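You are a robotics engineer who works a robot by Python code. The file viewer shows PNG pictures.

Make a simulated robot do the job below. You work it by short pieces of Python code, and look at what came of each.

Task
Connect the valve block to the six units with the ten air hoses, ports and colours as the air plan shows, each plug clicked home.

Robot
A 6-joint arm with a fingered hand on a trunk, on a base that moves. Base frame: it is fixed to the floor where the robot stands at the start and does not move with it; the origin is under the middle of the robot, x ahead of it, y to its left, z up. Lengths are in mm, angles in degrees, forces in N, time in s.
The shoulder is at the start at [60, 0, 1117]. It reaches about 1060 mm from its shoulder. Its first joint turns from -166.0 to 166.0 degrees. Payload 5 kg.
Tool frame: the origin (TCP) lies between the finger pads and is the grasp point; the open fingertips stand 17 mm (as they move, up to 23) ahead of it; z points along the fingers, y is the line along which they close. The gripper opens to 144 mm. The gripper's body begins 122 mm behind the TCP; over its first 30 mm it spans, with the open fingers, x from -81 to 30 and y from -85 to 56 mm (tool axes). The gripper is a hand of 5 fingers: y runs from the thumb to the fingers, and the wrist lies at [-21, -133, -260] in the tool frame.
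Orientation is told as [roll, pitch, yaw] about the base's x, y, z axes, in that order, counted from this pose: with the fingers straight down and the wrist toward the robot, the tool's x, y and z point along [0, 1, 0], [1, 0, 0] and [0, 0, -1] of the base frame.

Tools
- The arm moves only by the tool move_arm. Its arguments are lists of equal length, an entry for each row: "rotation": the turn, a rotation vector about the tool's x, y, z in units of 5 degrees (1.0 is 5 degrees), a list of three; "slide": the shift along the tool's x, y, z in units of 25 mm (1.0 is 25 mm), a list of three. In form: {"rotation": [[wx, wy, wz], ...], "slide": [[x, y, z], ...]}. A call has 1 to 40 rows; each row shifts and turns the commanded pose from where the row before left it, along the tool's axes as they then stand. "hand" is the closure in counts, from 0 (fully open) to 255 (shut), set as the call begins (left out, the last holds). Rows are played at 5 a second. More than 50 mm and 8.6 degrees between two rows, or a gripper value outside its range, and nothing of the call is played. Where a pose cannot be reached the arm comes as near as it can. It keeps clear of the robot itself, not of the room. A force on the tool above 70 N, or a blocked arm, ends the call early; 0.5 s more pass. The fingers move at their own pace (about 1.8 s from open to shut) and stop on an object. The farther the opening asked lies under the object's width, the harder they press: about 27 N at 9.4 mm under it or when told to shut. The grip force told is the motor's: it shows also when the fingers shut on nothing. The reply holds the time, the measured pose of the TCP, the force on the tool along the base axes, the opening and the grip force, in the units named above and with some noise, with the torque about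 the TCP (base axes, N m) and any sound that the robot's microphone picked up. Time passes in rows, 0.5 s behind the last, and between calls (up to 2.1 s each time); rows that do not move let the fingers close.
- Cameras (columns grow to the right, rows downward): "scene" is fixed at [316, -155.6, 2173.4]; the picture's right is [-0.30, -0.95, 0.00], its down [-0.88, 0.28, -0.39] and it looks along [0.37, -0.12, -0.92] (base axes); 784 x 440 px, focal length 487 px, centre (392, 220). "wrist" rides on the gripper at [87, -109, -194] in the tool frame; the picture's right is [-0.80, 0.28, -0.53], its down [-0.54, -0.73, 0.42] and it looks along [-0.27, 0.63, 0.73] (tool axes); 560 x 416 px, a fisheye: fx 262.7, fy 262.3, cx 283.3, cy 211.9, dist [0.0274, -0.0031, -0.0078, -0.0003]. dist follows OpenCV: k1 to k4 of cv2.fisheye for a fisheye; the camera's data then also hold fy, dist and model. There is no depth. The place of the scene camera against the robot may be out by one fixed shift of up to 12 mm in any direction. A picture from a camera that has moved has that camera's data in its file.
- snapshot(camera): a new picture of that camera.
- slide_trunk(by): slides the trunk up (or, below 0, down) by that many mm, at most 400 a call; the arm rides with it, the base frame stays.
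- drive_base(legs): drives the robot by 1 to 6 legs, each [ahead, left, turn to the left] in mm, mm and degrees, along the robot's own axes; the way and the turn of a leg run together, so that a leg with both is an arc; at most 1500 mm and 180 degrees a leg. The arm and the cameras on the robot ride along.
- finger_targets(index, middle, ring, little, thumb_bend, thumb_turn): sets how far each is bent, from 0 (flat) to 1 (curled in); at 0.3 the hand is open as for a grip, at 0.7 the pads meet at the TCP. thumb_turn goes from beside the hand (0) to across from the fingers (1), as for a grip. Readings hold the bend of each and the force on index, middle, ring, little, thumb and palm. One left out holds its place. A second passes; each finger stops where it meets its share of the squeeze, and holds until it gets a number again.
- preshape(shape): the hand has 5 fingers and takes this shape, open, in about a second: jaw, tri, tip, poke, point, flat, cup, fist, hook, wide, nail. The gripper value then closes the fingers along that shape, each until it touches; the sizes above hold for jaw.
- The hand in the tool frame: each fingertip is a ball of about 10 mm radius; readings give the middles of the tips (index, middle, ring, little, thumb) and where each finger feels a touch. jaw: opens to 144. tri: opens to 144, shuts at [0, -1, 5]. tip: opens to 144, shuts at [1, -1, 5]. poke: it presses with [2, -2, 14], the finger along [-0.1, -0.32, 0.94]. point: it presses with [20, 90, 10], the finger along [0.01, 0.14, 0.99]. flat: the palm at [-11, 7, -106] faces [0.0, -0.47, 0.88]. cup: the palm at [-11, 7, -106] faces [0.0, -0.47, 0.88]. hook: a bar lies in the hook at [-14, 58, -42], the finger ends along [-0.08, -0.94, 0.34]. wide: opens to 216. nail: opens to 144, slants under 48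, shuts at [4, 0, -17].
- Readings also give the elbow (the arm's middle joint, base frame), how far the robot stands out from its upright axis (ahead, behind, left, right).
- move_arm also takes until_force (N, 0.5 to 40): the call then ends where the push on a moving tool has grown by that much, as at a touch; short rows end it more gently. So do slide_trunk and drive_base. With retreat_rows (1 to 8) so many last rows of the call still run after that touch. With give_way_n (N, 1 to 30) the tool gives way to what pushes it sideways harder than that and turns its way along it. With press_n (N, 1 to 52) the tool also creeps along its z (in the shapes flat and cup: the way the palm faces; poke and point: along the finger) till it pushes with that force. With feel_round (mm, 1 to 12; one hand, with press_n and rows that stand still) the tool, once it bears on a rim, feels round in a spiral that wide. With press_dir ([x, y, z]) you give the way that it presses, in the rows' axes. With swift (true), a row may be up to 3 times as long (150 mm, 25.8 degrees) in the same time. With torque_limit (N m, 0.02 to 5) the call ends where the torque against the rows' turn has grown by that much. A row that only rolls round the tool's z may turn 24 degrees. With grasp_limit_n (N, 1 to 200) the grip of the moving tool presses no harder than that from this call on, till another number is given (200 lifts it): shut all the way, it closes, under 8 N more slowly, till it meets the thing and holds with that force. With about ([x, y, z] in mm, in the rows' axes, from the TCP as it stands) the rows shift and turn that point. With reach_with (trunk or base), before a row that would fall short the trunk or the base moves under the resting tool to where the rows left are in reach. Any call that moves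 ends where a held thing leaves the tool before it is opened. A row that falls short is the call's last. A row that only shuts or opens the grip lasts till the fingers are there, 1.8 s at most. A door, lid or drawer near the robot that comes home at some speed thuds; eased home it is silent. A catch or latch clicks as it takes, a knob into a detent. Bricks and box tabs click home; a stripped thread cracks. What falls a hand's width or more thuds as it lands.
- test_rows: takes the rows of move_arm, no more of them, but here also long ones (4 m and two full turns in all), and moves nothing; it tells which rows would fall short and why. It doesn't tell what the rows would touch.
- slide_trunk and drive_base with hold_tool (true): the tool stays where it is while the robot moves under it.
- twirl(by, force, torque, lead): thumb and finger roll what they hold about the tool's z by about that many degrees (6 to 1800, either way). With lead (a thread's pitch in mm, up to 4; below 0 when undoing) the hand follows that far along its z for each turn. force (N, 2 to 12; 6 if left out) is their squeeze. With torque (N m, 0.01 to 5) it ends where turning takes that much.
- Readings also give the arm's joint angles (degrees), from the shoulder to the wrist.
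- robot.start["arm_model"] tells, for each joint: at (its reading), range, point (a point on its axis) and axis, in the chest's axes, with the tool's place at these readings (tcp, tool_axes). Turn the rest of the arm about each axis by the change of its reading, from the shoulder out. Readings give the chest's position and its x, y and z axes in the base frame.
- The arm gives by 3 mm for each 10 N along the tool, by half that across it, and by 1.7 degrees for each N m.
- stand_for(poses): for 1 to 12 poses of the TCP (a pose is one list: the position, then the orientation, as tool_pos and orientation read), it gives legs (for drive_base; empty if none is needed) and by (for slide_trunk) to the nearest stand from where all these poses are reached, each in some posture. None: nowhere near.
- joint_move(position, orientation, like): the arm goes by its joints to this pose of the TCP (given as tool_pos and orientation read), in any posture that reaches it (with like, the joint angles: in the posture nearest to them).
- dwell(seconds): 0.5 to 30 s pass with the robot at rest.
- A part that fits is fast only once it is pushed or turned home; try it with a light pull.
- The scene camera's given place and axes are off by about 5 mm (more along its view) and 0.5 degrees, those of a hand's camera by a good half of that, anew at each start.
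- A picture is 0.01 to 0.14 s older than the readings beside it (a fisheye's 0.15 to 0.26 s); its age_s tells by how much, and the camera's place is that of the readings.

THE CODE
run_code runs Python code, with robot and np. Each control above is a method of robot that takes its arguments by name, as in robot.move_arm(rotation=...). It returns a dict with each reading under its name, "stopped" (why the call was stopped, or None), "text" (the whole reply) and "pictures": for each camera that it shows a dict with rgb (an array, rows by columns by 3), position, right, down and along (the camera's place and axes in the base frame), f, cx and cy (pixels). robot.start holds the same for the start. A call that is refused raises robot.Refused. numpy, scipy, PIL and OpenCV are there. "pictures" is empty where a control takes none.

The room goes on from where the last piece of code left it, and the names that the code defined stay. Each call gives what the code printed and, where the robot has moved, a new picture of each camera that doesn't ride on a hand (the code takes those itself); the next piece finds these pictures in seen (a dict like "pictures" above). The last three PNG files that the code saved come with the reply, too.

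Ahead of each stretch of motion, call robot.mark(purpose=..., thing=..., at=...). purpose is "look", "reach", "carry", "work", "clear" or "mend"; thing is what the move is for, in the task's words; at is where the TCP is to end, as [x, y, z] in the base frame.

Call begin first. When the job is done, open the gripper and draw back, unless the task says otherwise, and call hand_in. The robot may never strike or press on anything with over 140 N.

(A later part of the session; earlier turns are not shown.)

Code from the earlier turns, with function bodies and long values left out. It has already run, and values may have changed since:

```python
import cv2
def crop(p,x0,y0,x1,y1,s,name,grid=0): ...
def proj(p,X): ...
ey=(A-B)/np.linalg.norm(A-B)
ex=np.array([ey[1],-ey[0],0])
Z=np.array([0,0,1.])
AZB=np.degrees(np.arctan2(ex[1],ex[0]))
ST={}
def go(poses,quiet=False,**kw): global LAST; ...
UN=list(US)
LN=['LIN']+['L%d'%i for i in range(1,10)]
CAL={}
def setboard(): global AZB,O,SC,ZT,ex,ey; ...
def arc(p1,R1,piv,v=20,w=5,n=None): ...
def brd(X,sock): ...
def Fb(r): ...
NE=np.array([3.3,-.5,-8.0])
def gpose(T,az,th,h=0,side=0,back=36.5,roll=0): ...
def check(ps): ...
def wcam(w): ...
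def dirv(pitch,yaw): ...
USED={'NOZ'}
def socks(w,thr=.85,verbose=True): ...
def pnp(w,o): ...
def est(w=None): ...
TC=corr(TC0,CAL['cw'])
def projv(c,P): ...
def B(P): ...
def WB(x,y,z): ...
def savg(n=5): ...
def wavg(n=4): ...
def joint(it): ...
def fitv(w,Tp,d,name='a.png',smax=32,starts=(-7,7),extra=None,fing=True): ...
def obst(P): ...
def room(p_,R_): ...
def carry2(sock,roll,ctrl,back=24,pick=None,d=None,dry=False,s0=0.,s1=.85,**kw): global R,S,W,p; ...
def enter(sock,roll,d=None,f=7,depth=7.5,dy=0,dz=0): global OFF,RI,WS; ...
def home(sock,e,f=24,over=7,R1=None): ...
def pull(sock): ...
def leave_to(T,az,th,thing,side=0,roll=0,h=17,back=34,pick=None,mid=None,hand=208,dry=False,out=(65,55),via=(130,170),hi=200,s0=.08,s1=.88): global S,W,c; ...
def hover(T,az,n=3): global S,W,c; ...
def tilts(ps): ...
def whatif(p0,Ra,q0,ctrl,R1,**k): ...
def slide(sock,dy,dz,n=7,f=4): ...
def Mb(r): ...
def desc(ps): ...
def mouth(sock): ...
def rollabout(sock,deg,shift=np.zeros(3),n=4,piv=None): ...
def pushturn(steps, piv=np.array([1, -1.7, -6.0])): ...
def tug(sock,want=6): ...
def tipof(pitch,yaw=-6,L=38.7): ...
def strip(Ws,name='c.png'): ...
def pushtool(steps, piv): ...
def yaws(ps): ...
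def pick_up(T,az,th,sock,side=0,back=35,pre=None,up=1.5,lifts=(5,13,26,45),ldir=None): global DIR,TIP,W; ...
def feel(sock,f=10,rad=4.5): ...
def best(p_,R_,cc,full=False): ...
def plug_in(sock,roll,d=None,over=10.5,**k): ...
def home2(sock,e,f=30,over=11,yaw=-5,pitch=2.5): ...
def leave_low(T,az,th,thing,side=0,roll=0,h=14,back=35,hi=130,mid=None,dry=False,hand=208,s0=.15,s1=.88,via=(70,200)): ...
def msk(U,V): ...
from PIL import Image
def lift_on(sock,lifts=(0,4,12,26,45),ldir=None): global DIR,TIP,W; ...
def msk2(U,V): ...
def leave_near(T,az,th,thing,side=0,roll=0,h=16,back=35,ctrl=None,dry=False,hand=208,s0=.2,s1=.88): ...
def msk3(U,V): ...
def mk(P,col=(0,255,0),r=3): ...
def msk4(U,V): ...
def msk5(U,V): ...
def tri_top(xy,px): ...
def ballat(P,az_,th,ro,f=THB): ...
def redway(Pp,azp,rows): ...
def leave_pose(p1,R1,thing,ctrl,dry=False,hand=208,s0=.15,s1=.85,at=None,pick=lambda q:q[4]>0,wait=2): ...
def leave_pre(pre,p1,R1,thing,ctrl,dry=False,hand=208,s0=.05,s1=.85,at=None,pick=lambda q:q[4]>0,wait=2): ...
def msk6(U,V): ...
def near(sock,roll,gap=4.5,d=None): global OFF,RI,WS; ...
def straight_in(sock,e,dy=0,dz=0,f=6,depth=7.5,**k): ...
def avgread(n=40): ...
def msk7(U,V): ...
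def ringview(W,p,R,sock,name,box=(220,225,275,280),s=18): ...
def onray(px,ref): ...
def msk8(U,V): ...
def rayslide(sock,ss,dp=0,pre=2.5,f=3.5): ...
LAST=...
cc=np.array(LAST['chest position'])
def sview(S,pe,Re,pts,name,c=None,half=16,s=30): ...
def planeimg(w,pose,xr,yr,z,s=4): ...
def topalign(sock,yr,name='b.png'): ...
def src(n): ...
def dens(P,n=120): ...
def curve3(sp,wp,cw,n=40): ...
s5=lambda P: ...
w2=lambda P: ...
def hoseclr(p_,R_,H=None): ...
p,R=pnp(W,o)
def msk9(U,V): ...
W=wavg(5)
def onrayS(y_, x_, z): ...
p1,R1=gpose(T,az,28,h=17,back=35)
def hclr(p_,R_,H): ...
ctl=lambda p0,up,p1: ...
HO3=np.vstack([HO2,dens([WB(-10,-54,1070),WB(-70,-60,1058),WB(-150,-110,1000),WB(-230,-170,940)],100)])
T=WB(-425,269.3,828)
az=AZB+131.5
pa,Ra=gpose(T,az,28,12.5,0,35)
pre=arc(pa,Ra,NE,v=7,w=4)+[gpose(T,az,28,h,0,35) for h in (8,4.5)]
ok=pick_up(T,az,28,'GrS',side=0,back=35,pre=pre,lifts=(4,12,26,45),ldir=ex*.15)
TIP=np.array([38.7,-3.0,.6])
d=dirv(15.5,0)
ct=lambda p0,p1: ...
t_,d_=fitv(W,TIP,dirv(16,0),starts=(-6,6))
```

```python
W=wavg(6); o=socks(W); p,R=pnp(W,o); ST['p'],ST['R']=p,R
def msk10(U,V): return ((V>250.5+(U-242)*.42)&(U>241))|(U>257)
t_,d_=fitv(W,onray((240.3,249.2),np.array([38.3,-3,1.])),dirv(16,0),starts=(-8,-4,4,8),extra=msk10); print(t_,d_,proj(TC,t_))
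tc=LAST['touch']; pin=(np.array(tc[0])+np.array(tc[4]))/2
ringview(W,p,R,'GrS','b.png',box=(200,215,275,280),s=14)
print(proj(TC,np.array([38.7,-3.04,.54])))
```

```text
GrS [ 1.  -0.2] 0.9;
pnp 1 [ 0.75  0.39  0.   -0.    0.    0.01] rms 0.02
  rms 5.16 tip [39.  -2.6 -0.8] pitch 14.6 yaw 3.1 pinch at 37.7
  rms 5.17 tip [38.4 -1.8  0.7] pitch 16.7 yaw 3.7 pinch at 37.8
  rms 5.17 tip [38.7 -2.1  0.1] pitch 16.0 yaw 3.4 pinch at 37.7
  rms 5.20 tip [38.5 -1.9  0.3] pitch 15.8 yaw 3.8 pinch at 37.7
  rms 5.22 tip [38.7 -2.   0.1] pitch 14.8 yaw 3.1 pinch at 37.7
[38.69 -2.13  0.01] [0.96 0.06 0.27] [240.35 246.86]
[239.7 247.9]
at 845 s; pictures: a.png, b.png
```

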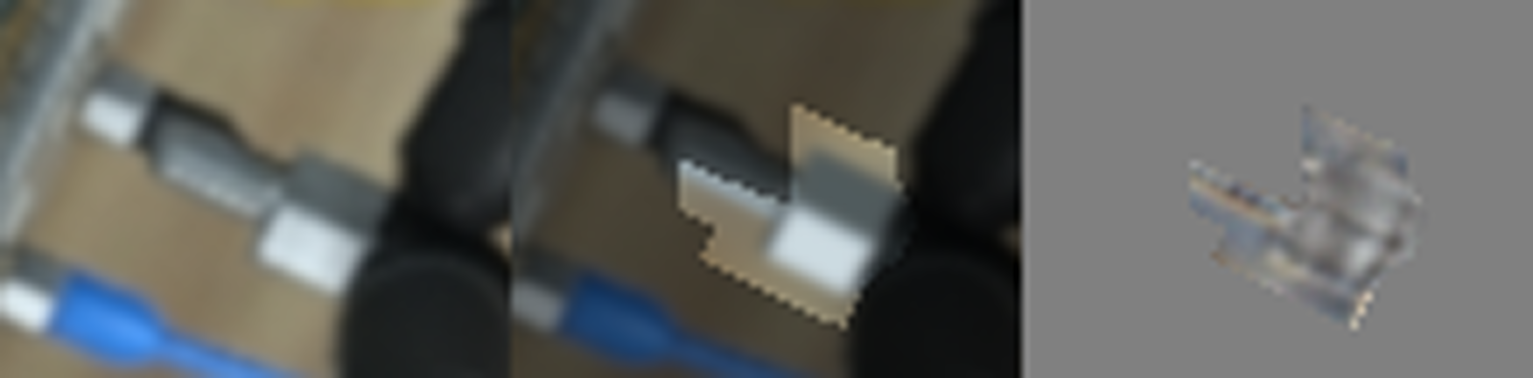

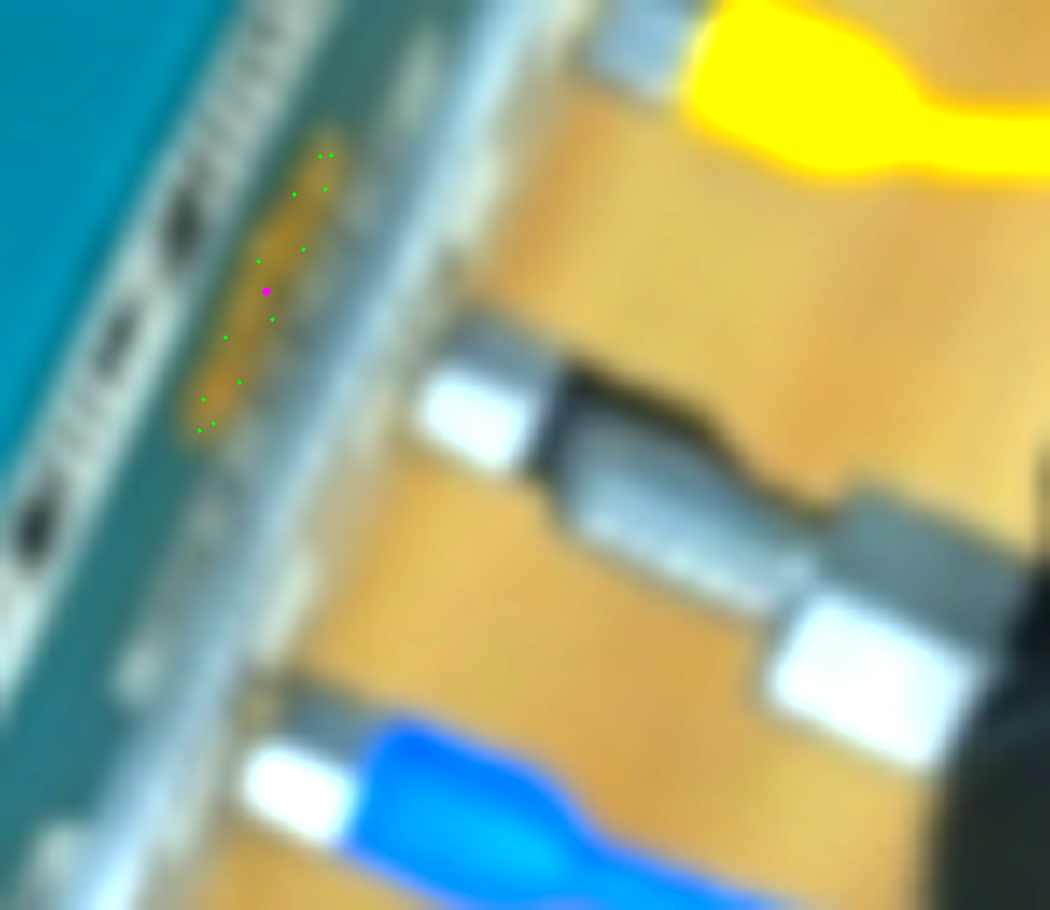

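```python
TIP=onray((240.1,248.3),np.array([38.6,-3.0,0.])); DIR=dirv(15.5,0.5); print(TIP,brd(p+R@TIP,'GrS'))
e=near('GrS',20)
ringview(W,p,R,'GrS','a.png'); topalign('GrS',(0,160))
```

```text
[38.32 -3.38  0.15] [-21.49   2.38  -0.22]
tip [-4.79 -0.65 -0.43] F [ 0.1  0.  -0.3] grip 5.2 12.6 [[5.0, 10.6, -15.0], [3.3, -17.4, -17.9]] heard None shift [ 1. -0.]
socket px [234.7  246.56] axis at tip [239.8  248.92] tip px [240.1 248.3]
  GrS [ 0.  -2.8] 0.69;
3 [143.56   7.46] [142.82   7.3 ]
15 [143.49   7.56] [142.84   7.31]
30 [143.19   7.83] [142.52   7.55]
at 846 s; pictures: scene, c.png, a.png, b.png
```

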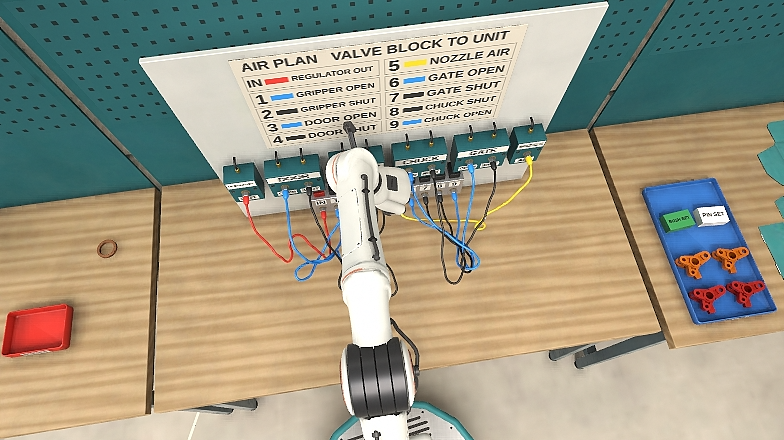

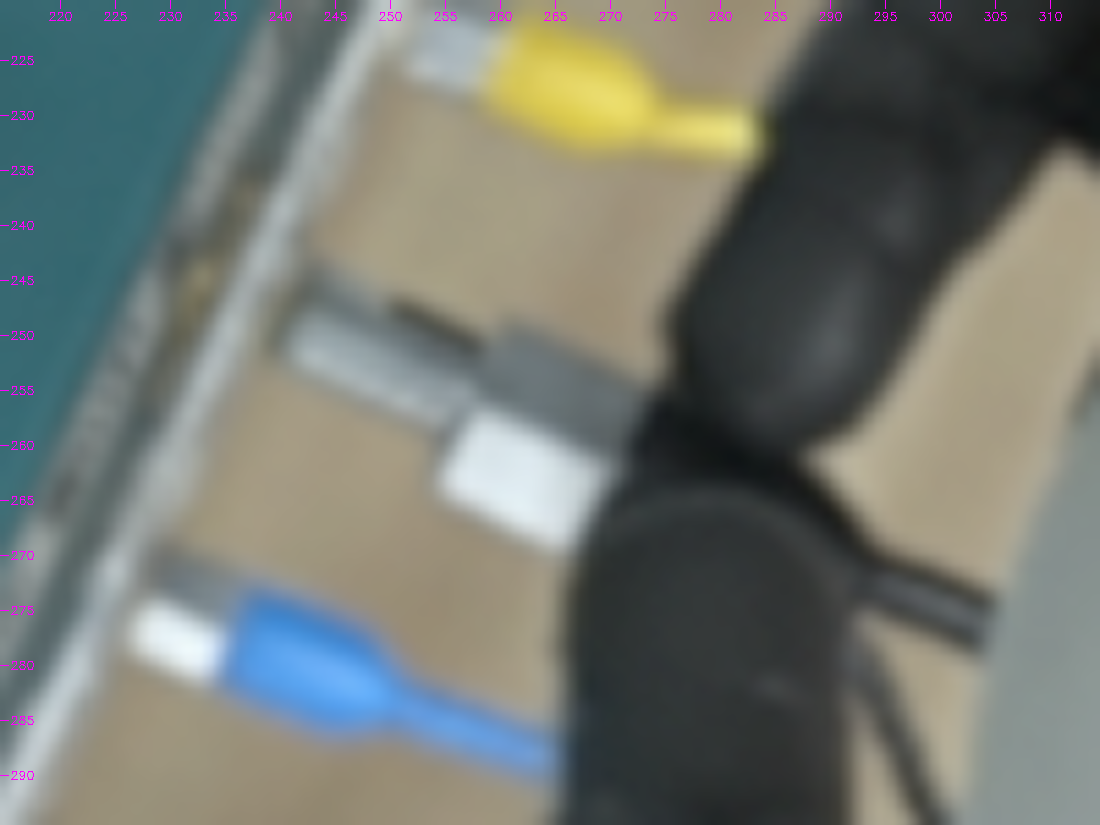

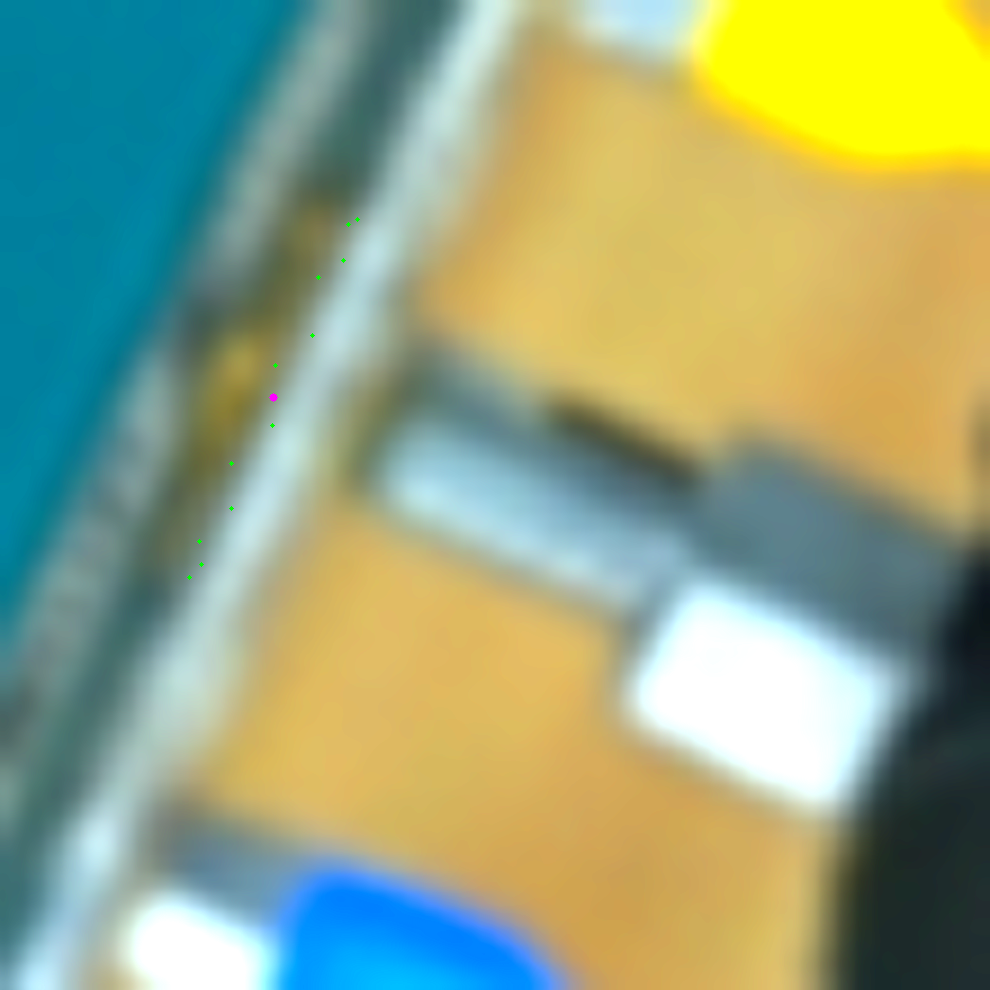

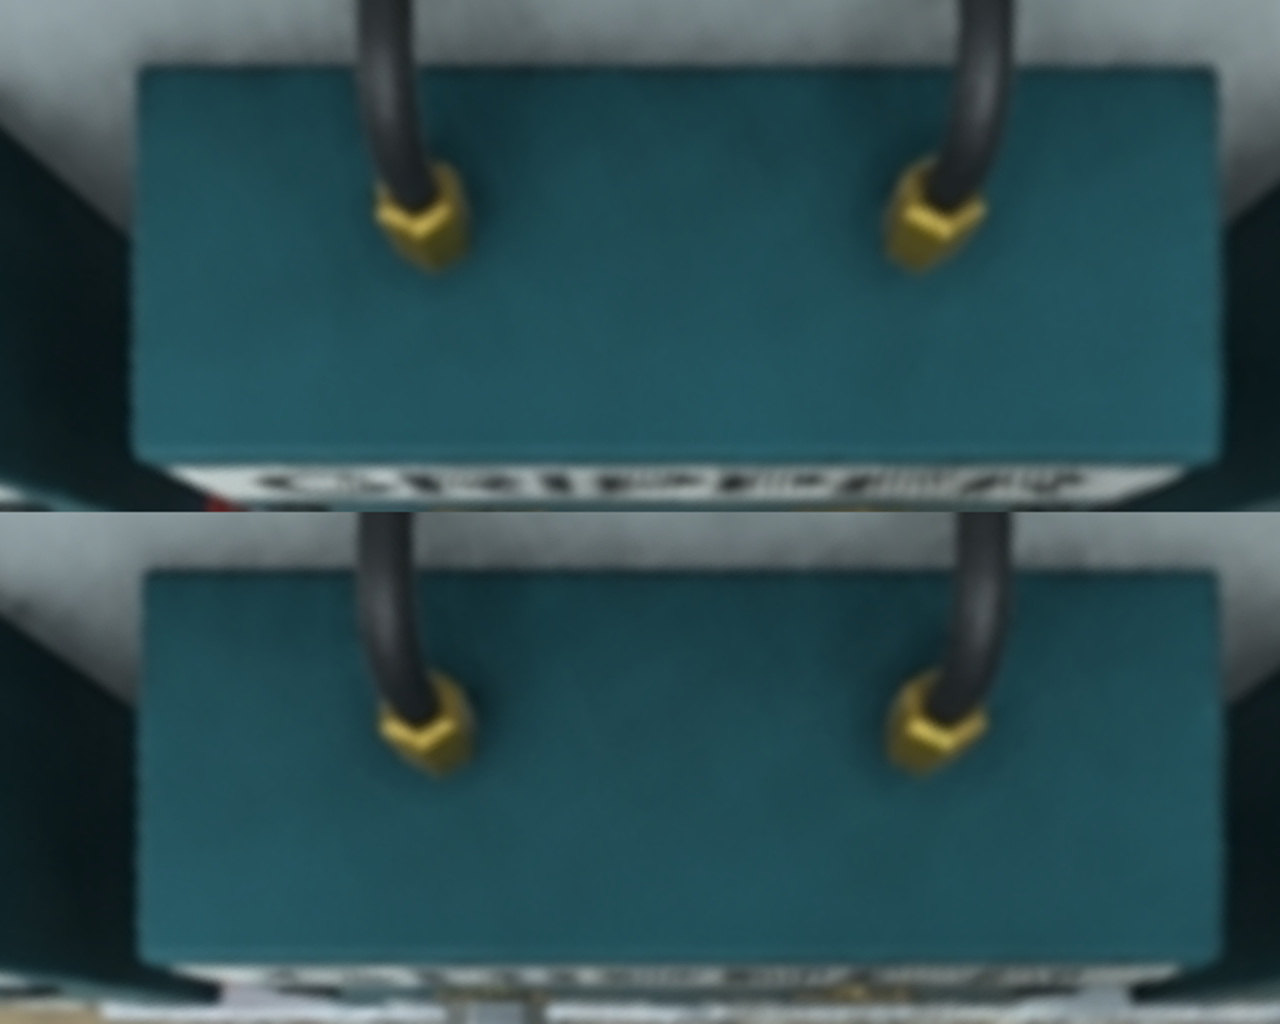

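```python
ok,e=straight_in('GrS',e-np.array([.5,0,0]),dy=-.2,dz=0,f=7,over=11.5); print(ok,e)
```

```text
None
tip [ 6.56 -1.27  0.24] F [-4.   2.1 -0.5] grip 5.3 22.8 [[5.0, 10.6, -15.0], [3.3, -17.4, -17.9]] heard None shift [1.  0.6]
[ 25. -54. -19.]
None
tip [22.99 -3.79  1.12] F [-20.2   2.6   0.9] grip 4.9 26.7 [[5.1, 12.2, -14.8], [-2.9, -16.2, -19.1]] heard snap shift [ 0.6 -5. ]
[-0. 49. -8.] [26.4, 0.1, 0.0, 0.0, 29.5, 0.0] [[0.6, 5.4, -9.2], None, None, None, [0.6, -10.0, -9.9]]
pull 6.1
True [22.99 -3.79  1.12]
at 851 s; pictures: scene, c.png
```

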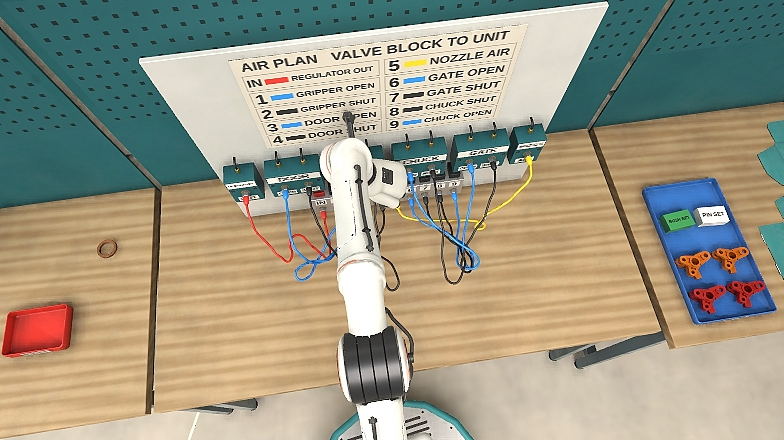

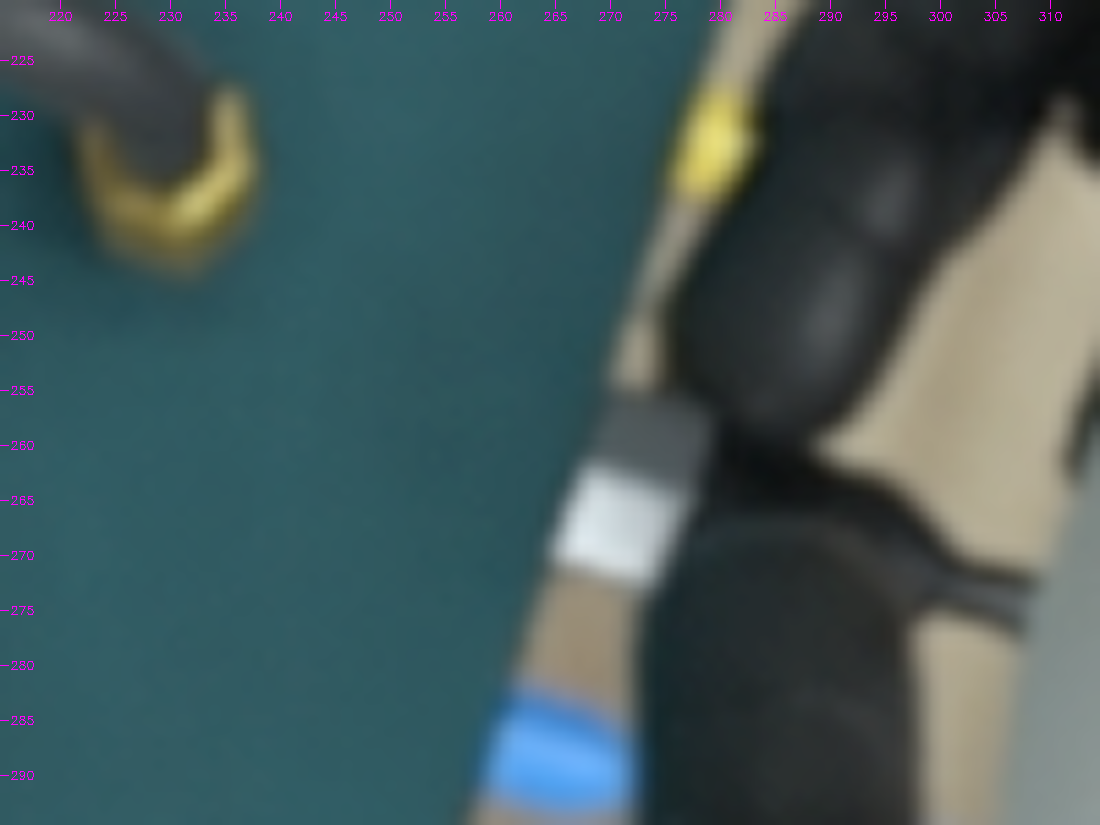

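```python
e_=est(); ST['p'],ST['R']=e_[0]-ex*2,e_[1]
p0=ST['p'].copy(); R_=ST['R']; up=-R_[:,2]; up=up-ex*(up@ex); up/=np.linalg.norm(up)
first=[(p0,R_)]*2+[(p0+up*u-ex*b,R_) for u,b in [(12,4),(30,18),(48,42),(62,72)]]
pe=first[-1][0]-ex*230+Z*45
ss=[.1,.24,.4,.56,.72,.86,.96,1]
second=[(first[-1][0]+(pe-first[-1][0])*s+Z*25*np.sin(np.pi*s)*.5,R_) for s in ss]
print(B(pe),best(pe,R_,cc),[int(room(*x).min()) for x in first+second],[hclr(*x,HO3) for x in first+second])
if check(first+second):
    robot.mark(purpose='clear',thing='black hose plug in GRIPPER SHUT',at=pe.round().tolist())
    r=go(first,hand=205,grasp_limit_n=200)
    if not r['stopped']: r=go(second,hand=0)
W=wavg(5); S=savg(6)
crop(W,0,0,560,416,2,'b.png')
Image.fromarray(S['rgb'][115:300,215:555]).resize((1700,925),Image.LANCZOS).save('a.png')
```

```text
[-322.71   25.78 1164.3 ] 24(j3)/72 [15, 15, 19, 33, 54, 81, 104, 136, 172, 208, 243, 273, 295, 304] [32, 32, 35, 45, 61, 78, 95, 120, 151, 181, 204, 219, 231, 235]
  test: every row is in reach
t 855.2 stop None p [822.6, -281.4, 1117.0] F [-0.1, -0.4, -0.3] w 28.5 0.0 q [10, 22, 86, -41, 71, 90] tr 1167.8 {"joints allow a turn about the tool's z of": [140.0, -50.0]}
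   meas-cmd [-1.32 -0.7  -2.3 ] [-0.02 -0.42 -0.26]
t 857.3 stop None p [593.3, -247.3, 1162.6] F [-0.4, -0.1, 1.1] w 136.8 0.2 q [11, -16, 123, -41, 72, 88] tr 1167.6 {"joints allow a turn about the tool's z of": [160.0, -50.0]}
   meas-cmd [-3.2  -0.97 -1.7 ] [-0.22 -0.37 -0.26]
at 864 s; pictures: scene, b.png, a.png
```

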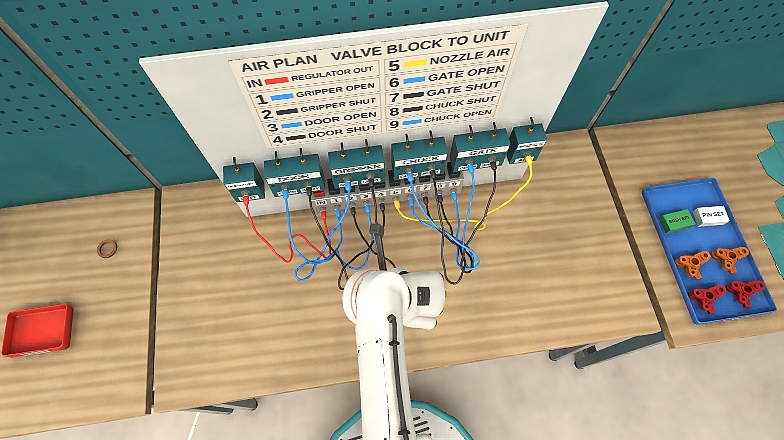

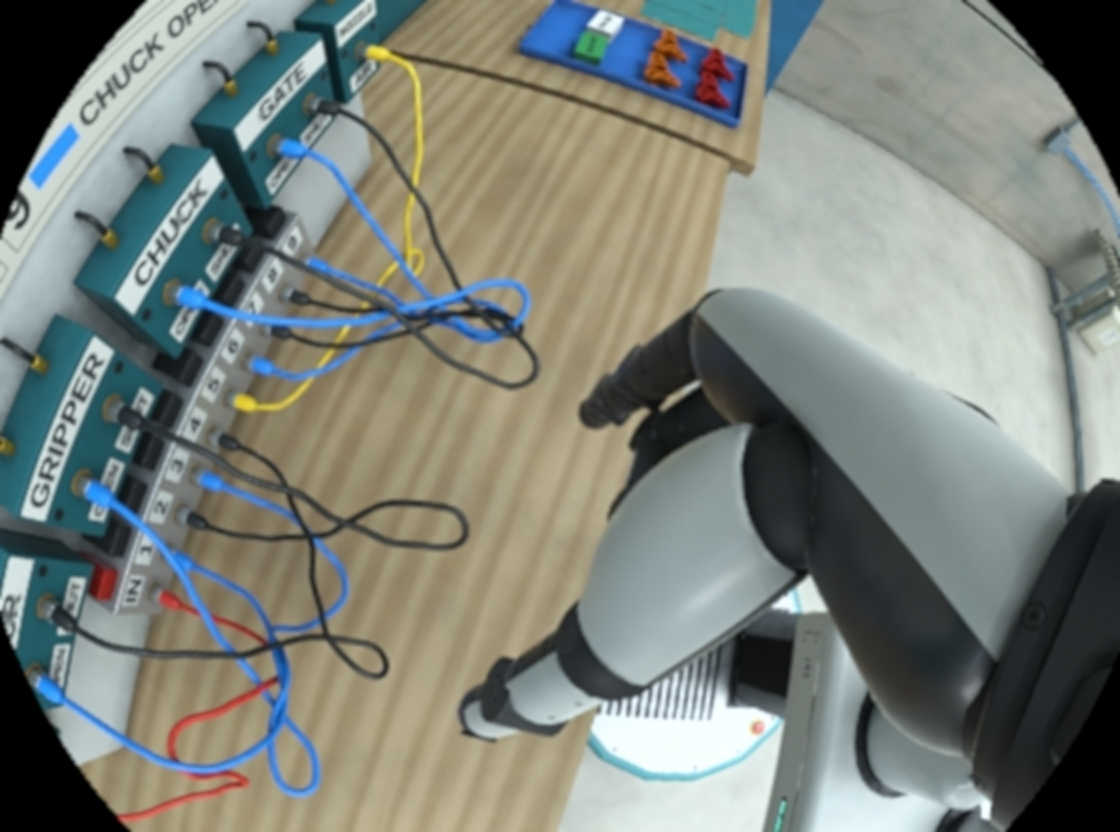

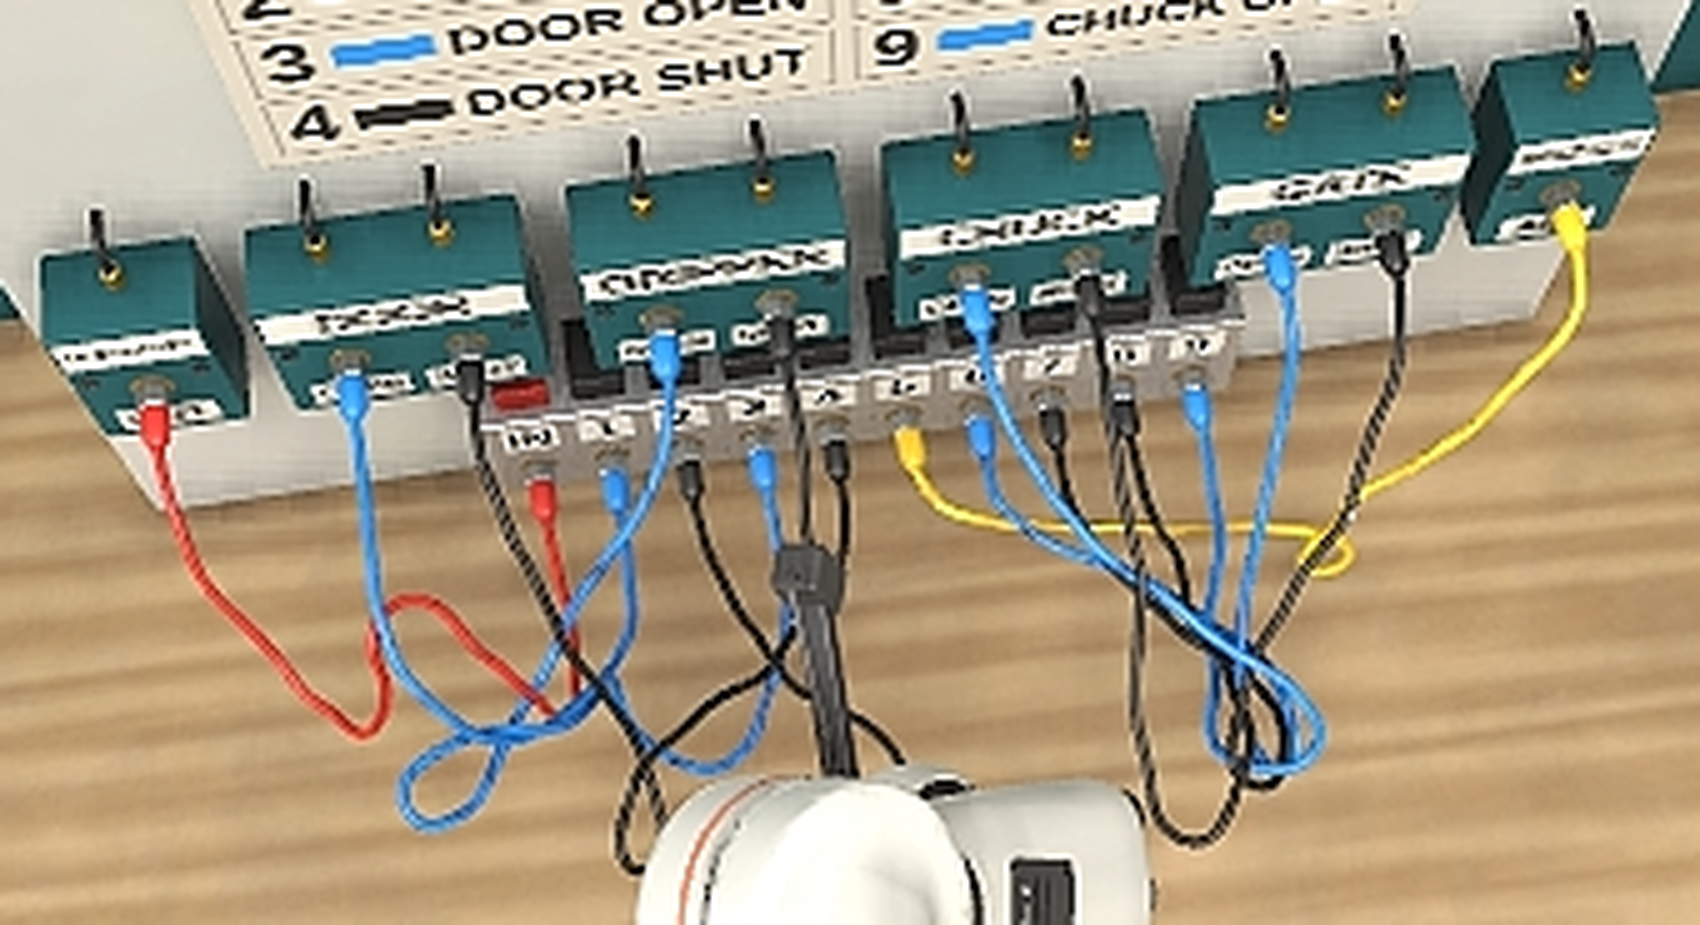

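```python
W=wavg(8); S=savg(10); c=wcam(W)
def strips(pic,cam):
    rows=[]
    for grp in (UN,LN):
        tiles=[]
        for k in sorted(grp,key=lambda k:-B(CAL['P'][k])[1]):
            xs=np.arange(12,-58,-1/4.); ys=np.arange(17,-17,-1/4.); Yg,Xg=np.meshgrid(ys,xs)
            P=CAL['P'][k]+Xg[...,None]*ex+Yg[...,None]*ey
            u=projv(cam,P.reshape(-1,3)).reshape(*Xg.shape,2).astype(np.float32)
            t=cv2.remap(pic['rgb'],u[...,0],u[...,1],cv2.INTER_CUBIC).copy()
            for x_ in (0,-12,-35): cv2.line(t,(0,int((12-x_)*4)),(14,int((12-x_)*4)),(255,0,255),1); cv2.line(t,(122,int((12-x_)*4)),(135,int((12-x_)*4)),(255,0,255),1)
            cv2.putText(t,k,(3,14),0,.5,(255,255,0),1); tiles.append(t)
        rows.append(np.hstack(tiles))
    return np.vstack(rows)
Image.fromarray(np.vstack([strips(S,SC),strips(W,c)])).save('a.png')
Image.fromarray(W['rgb'][60:230,70:290]).resize((1320,1020),Image.BICUBIC).save('b.png')
s0=robot.start['pictures']['scene']['rgb']
Image.fromarray(np.vstack([s0,S['rgb']])).resize((1176,1320),Image.LANCZOS).save('c.png'); print(sorted(USED),len(USED))
```

```text
['CO', 'CS', 'DO', 'DS', 'GaO', 'GaS', 'GrO', 'GrS', 'L1', 'L2', 'L3', 'L4', 'L5', 'L6', 'L7', 'L8', 'L9', 'LIN', 'NOZ', 'REG'] 20
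at 877 s; pictures: a.png, b.png, c.png
```

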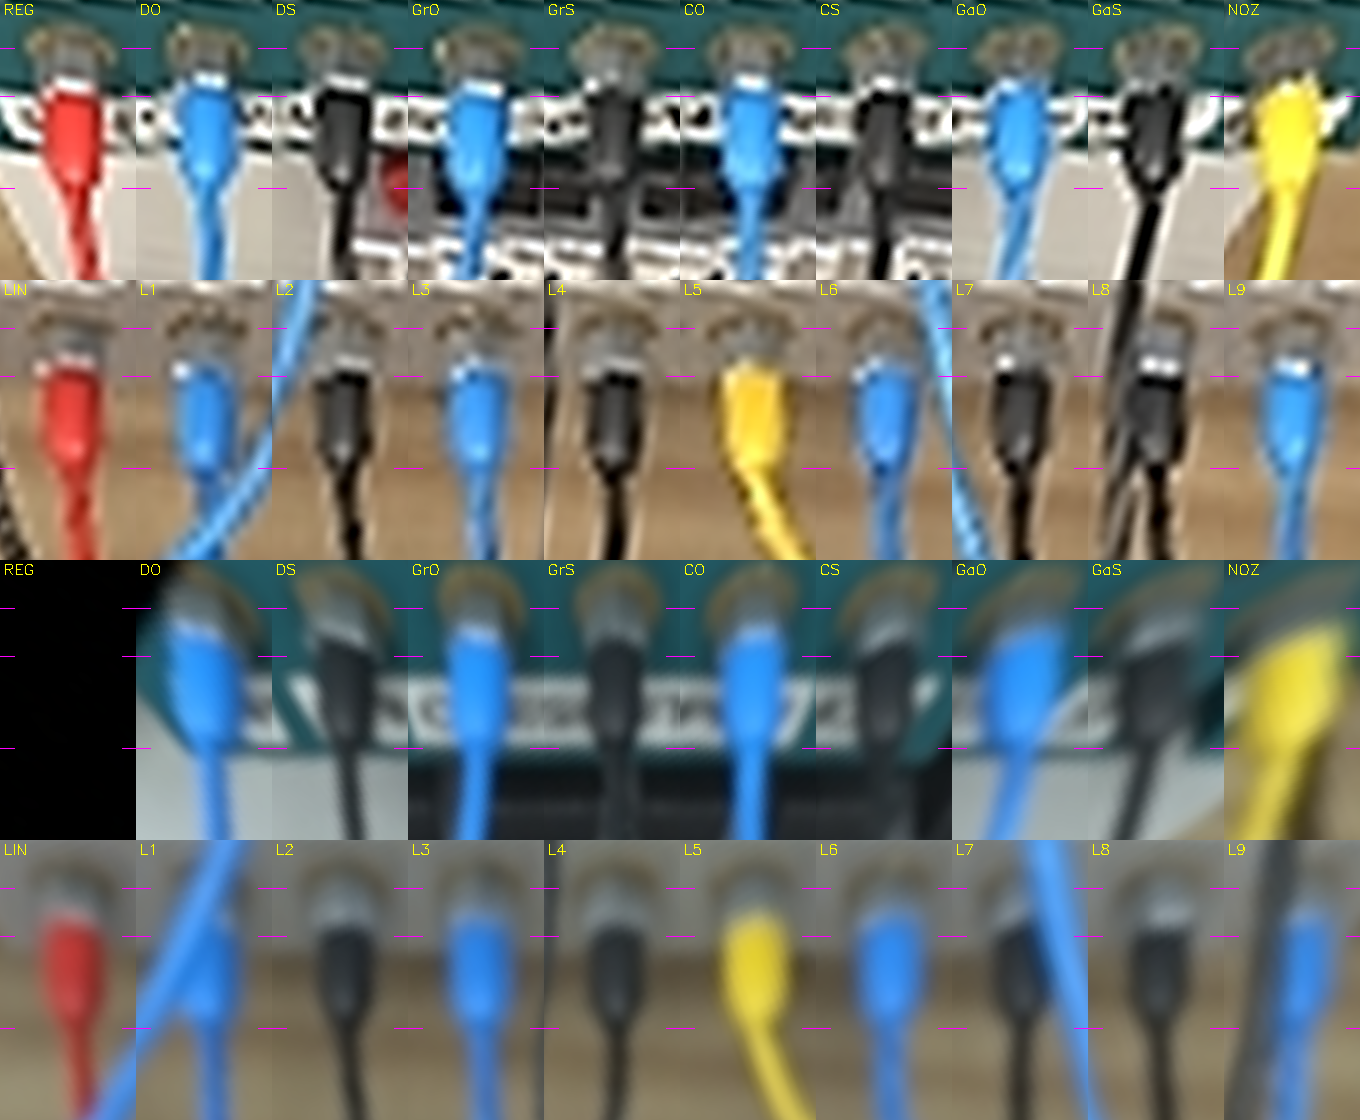

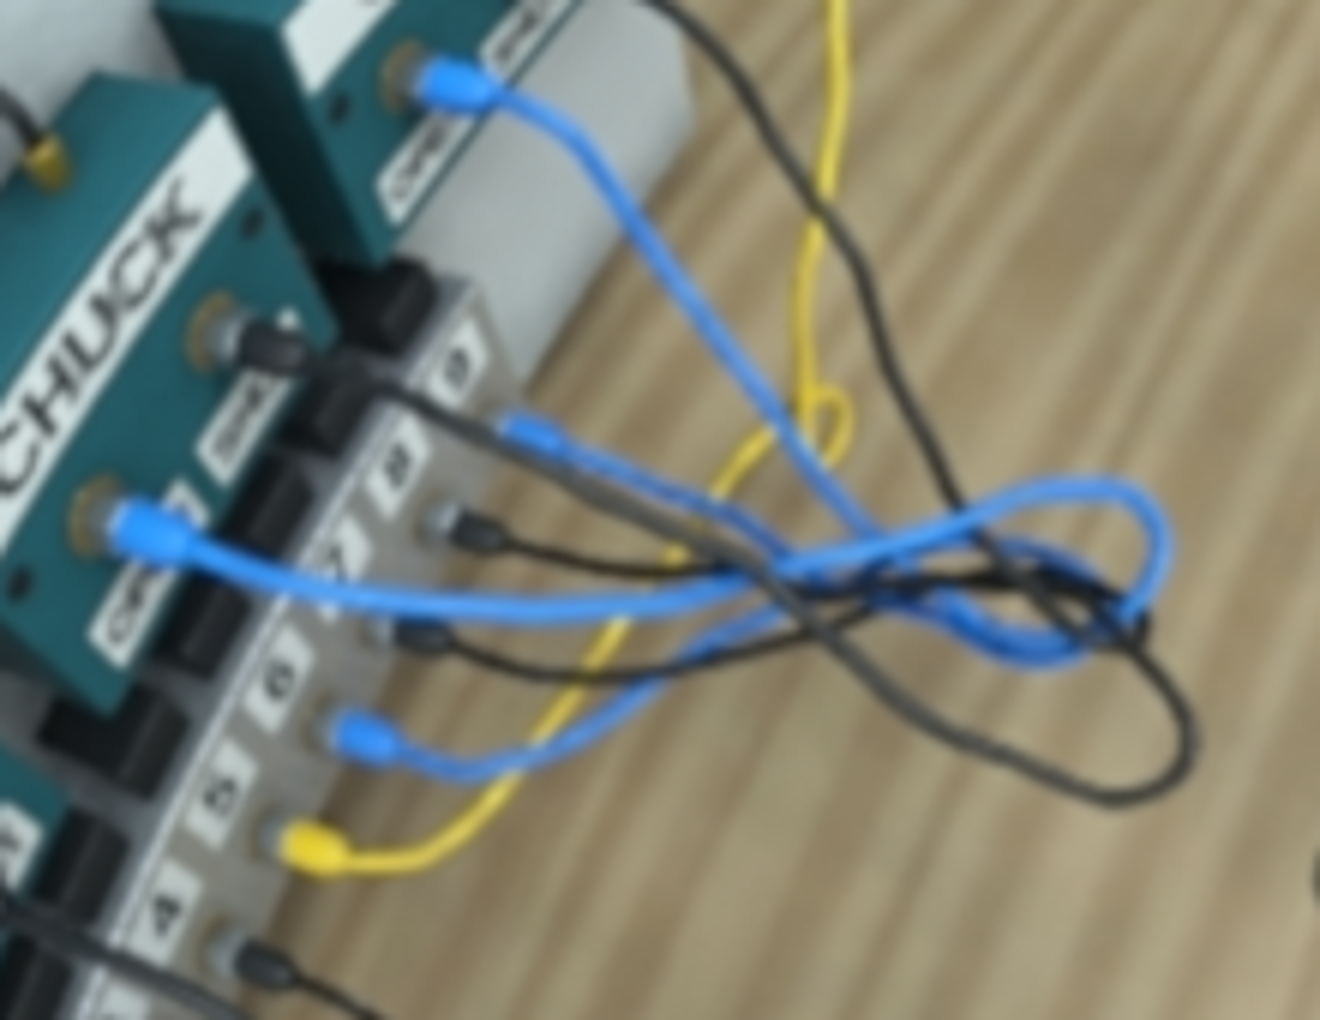

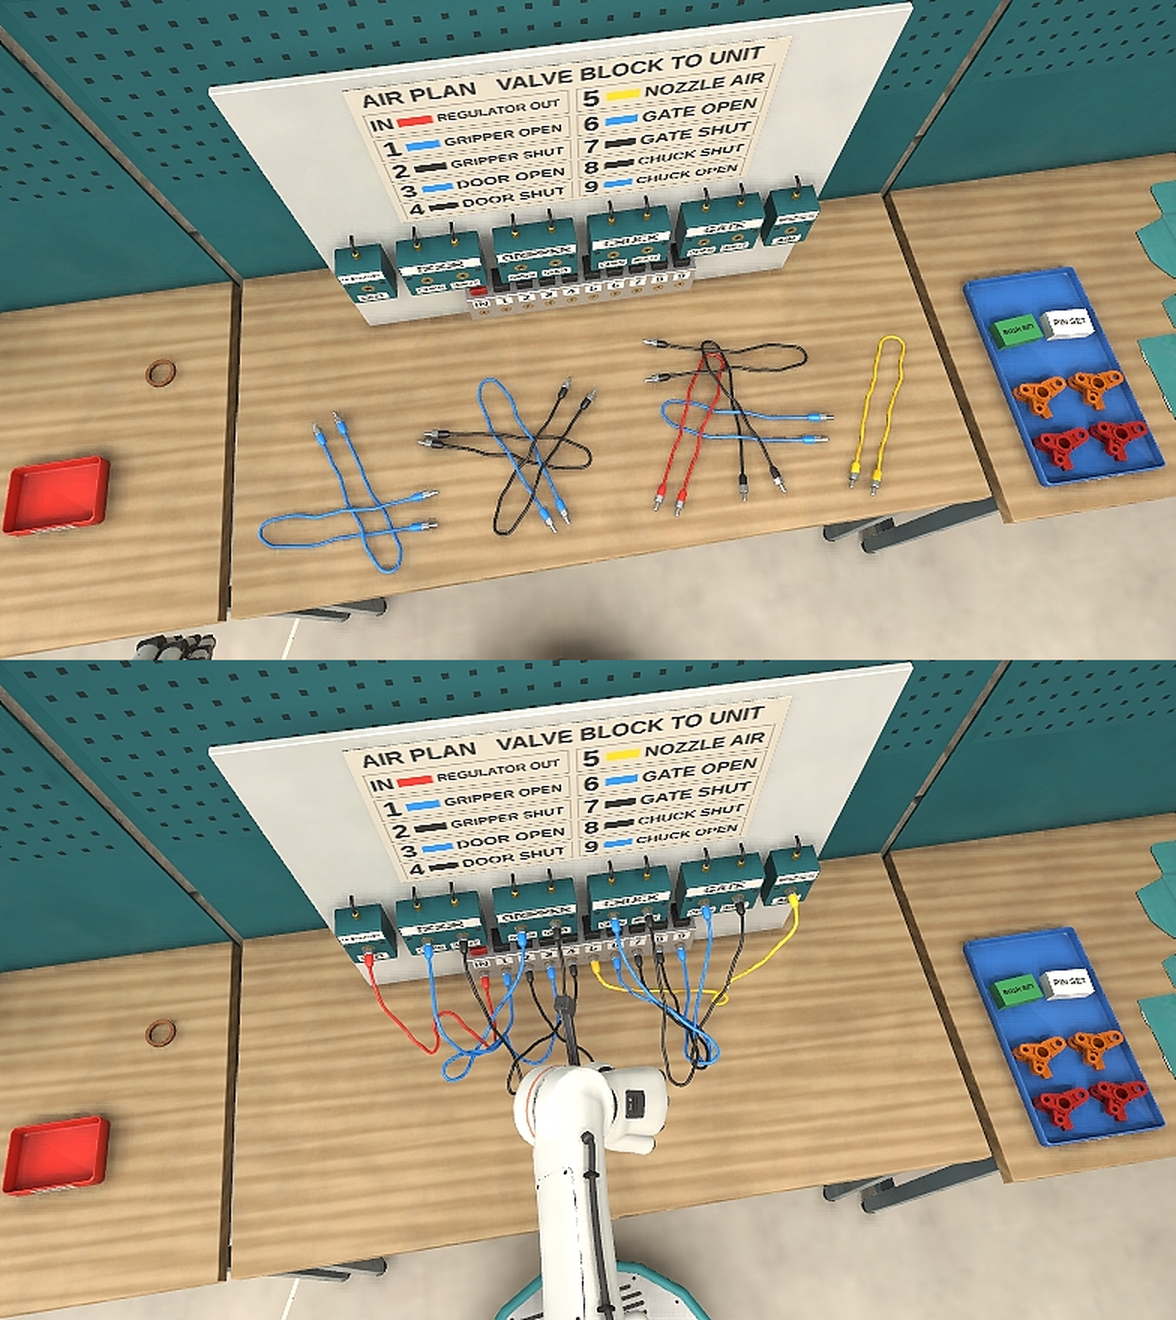

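Request:
hand_in()

```text
Handed in.
```

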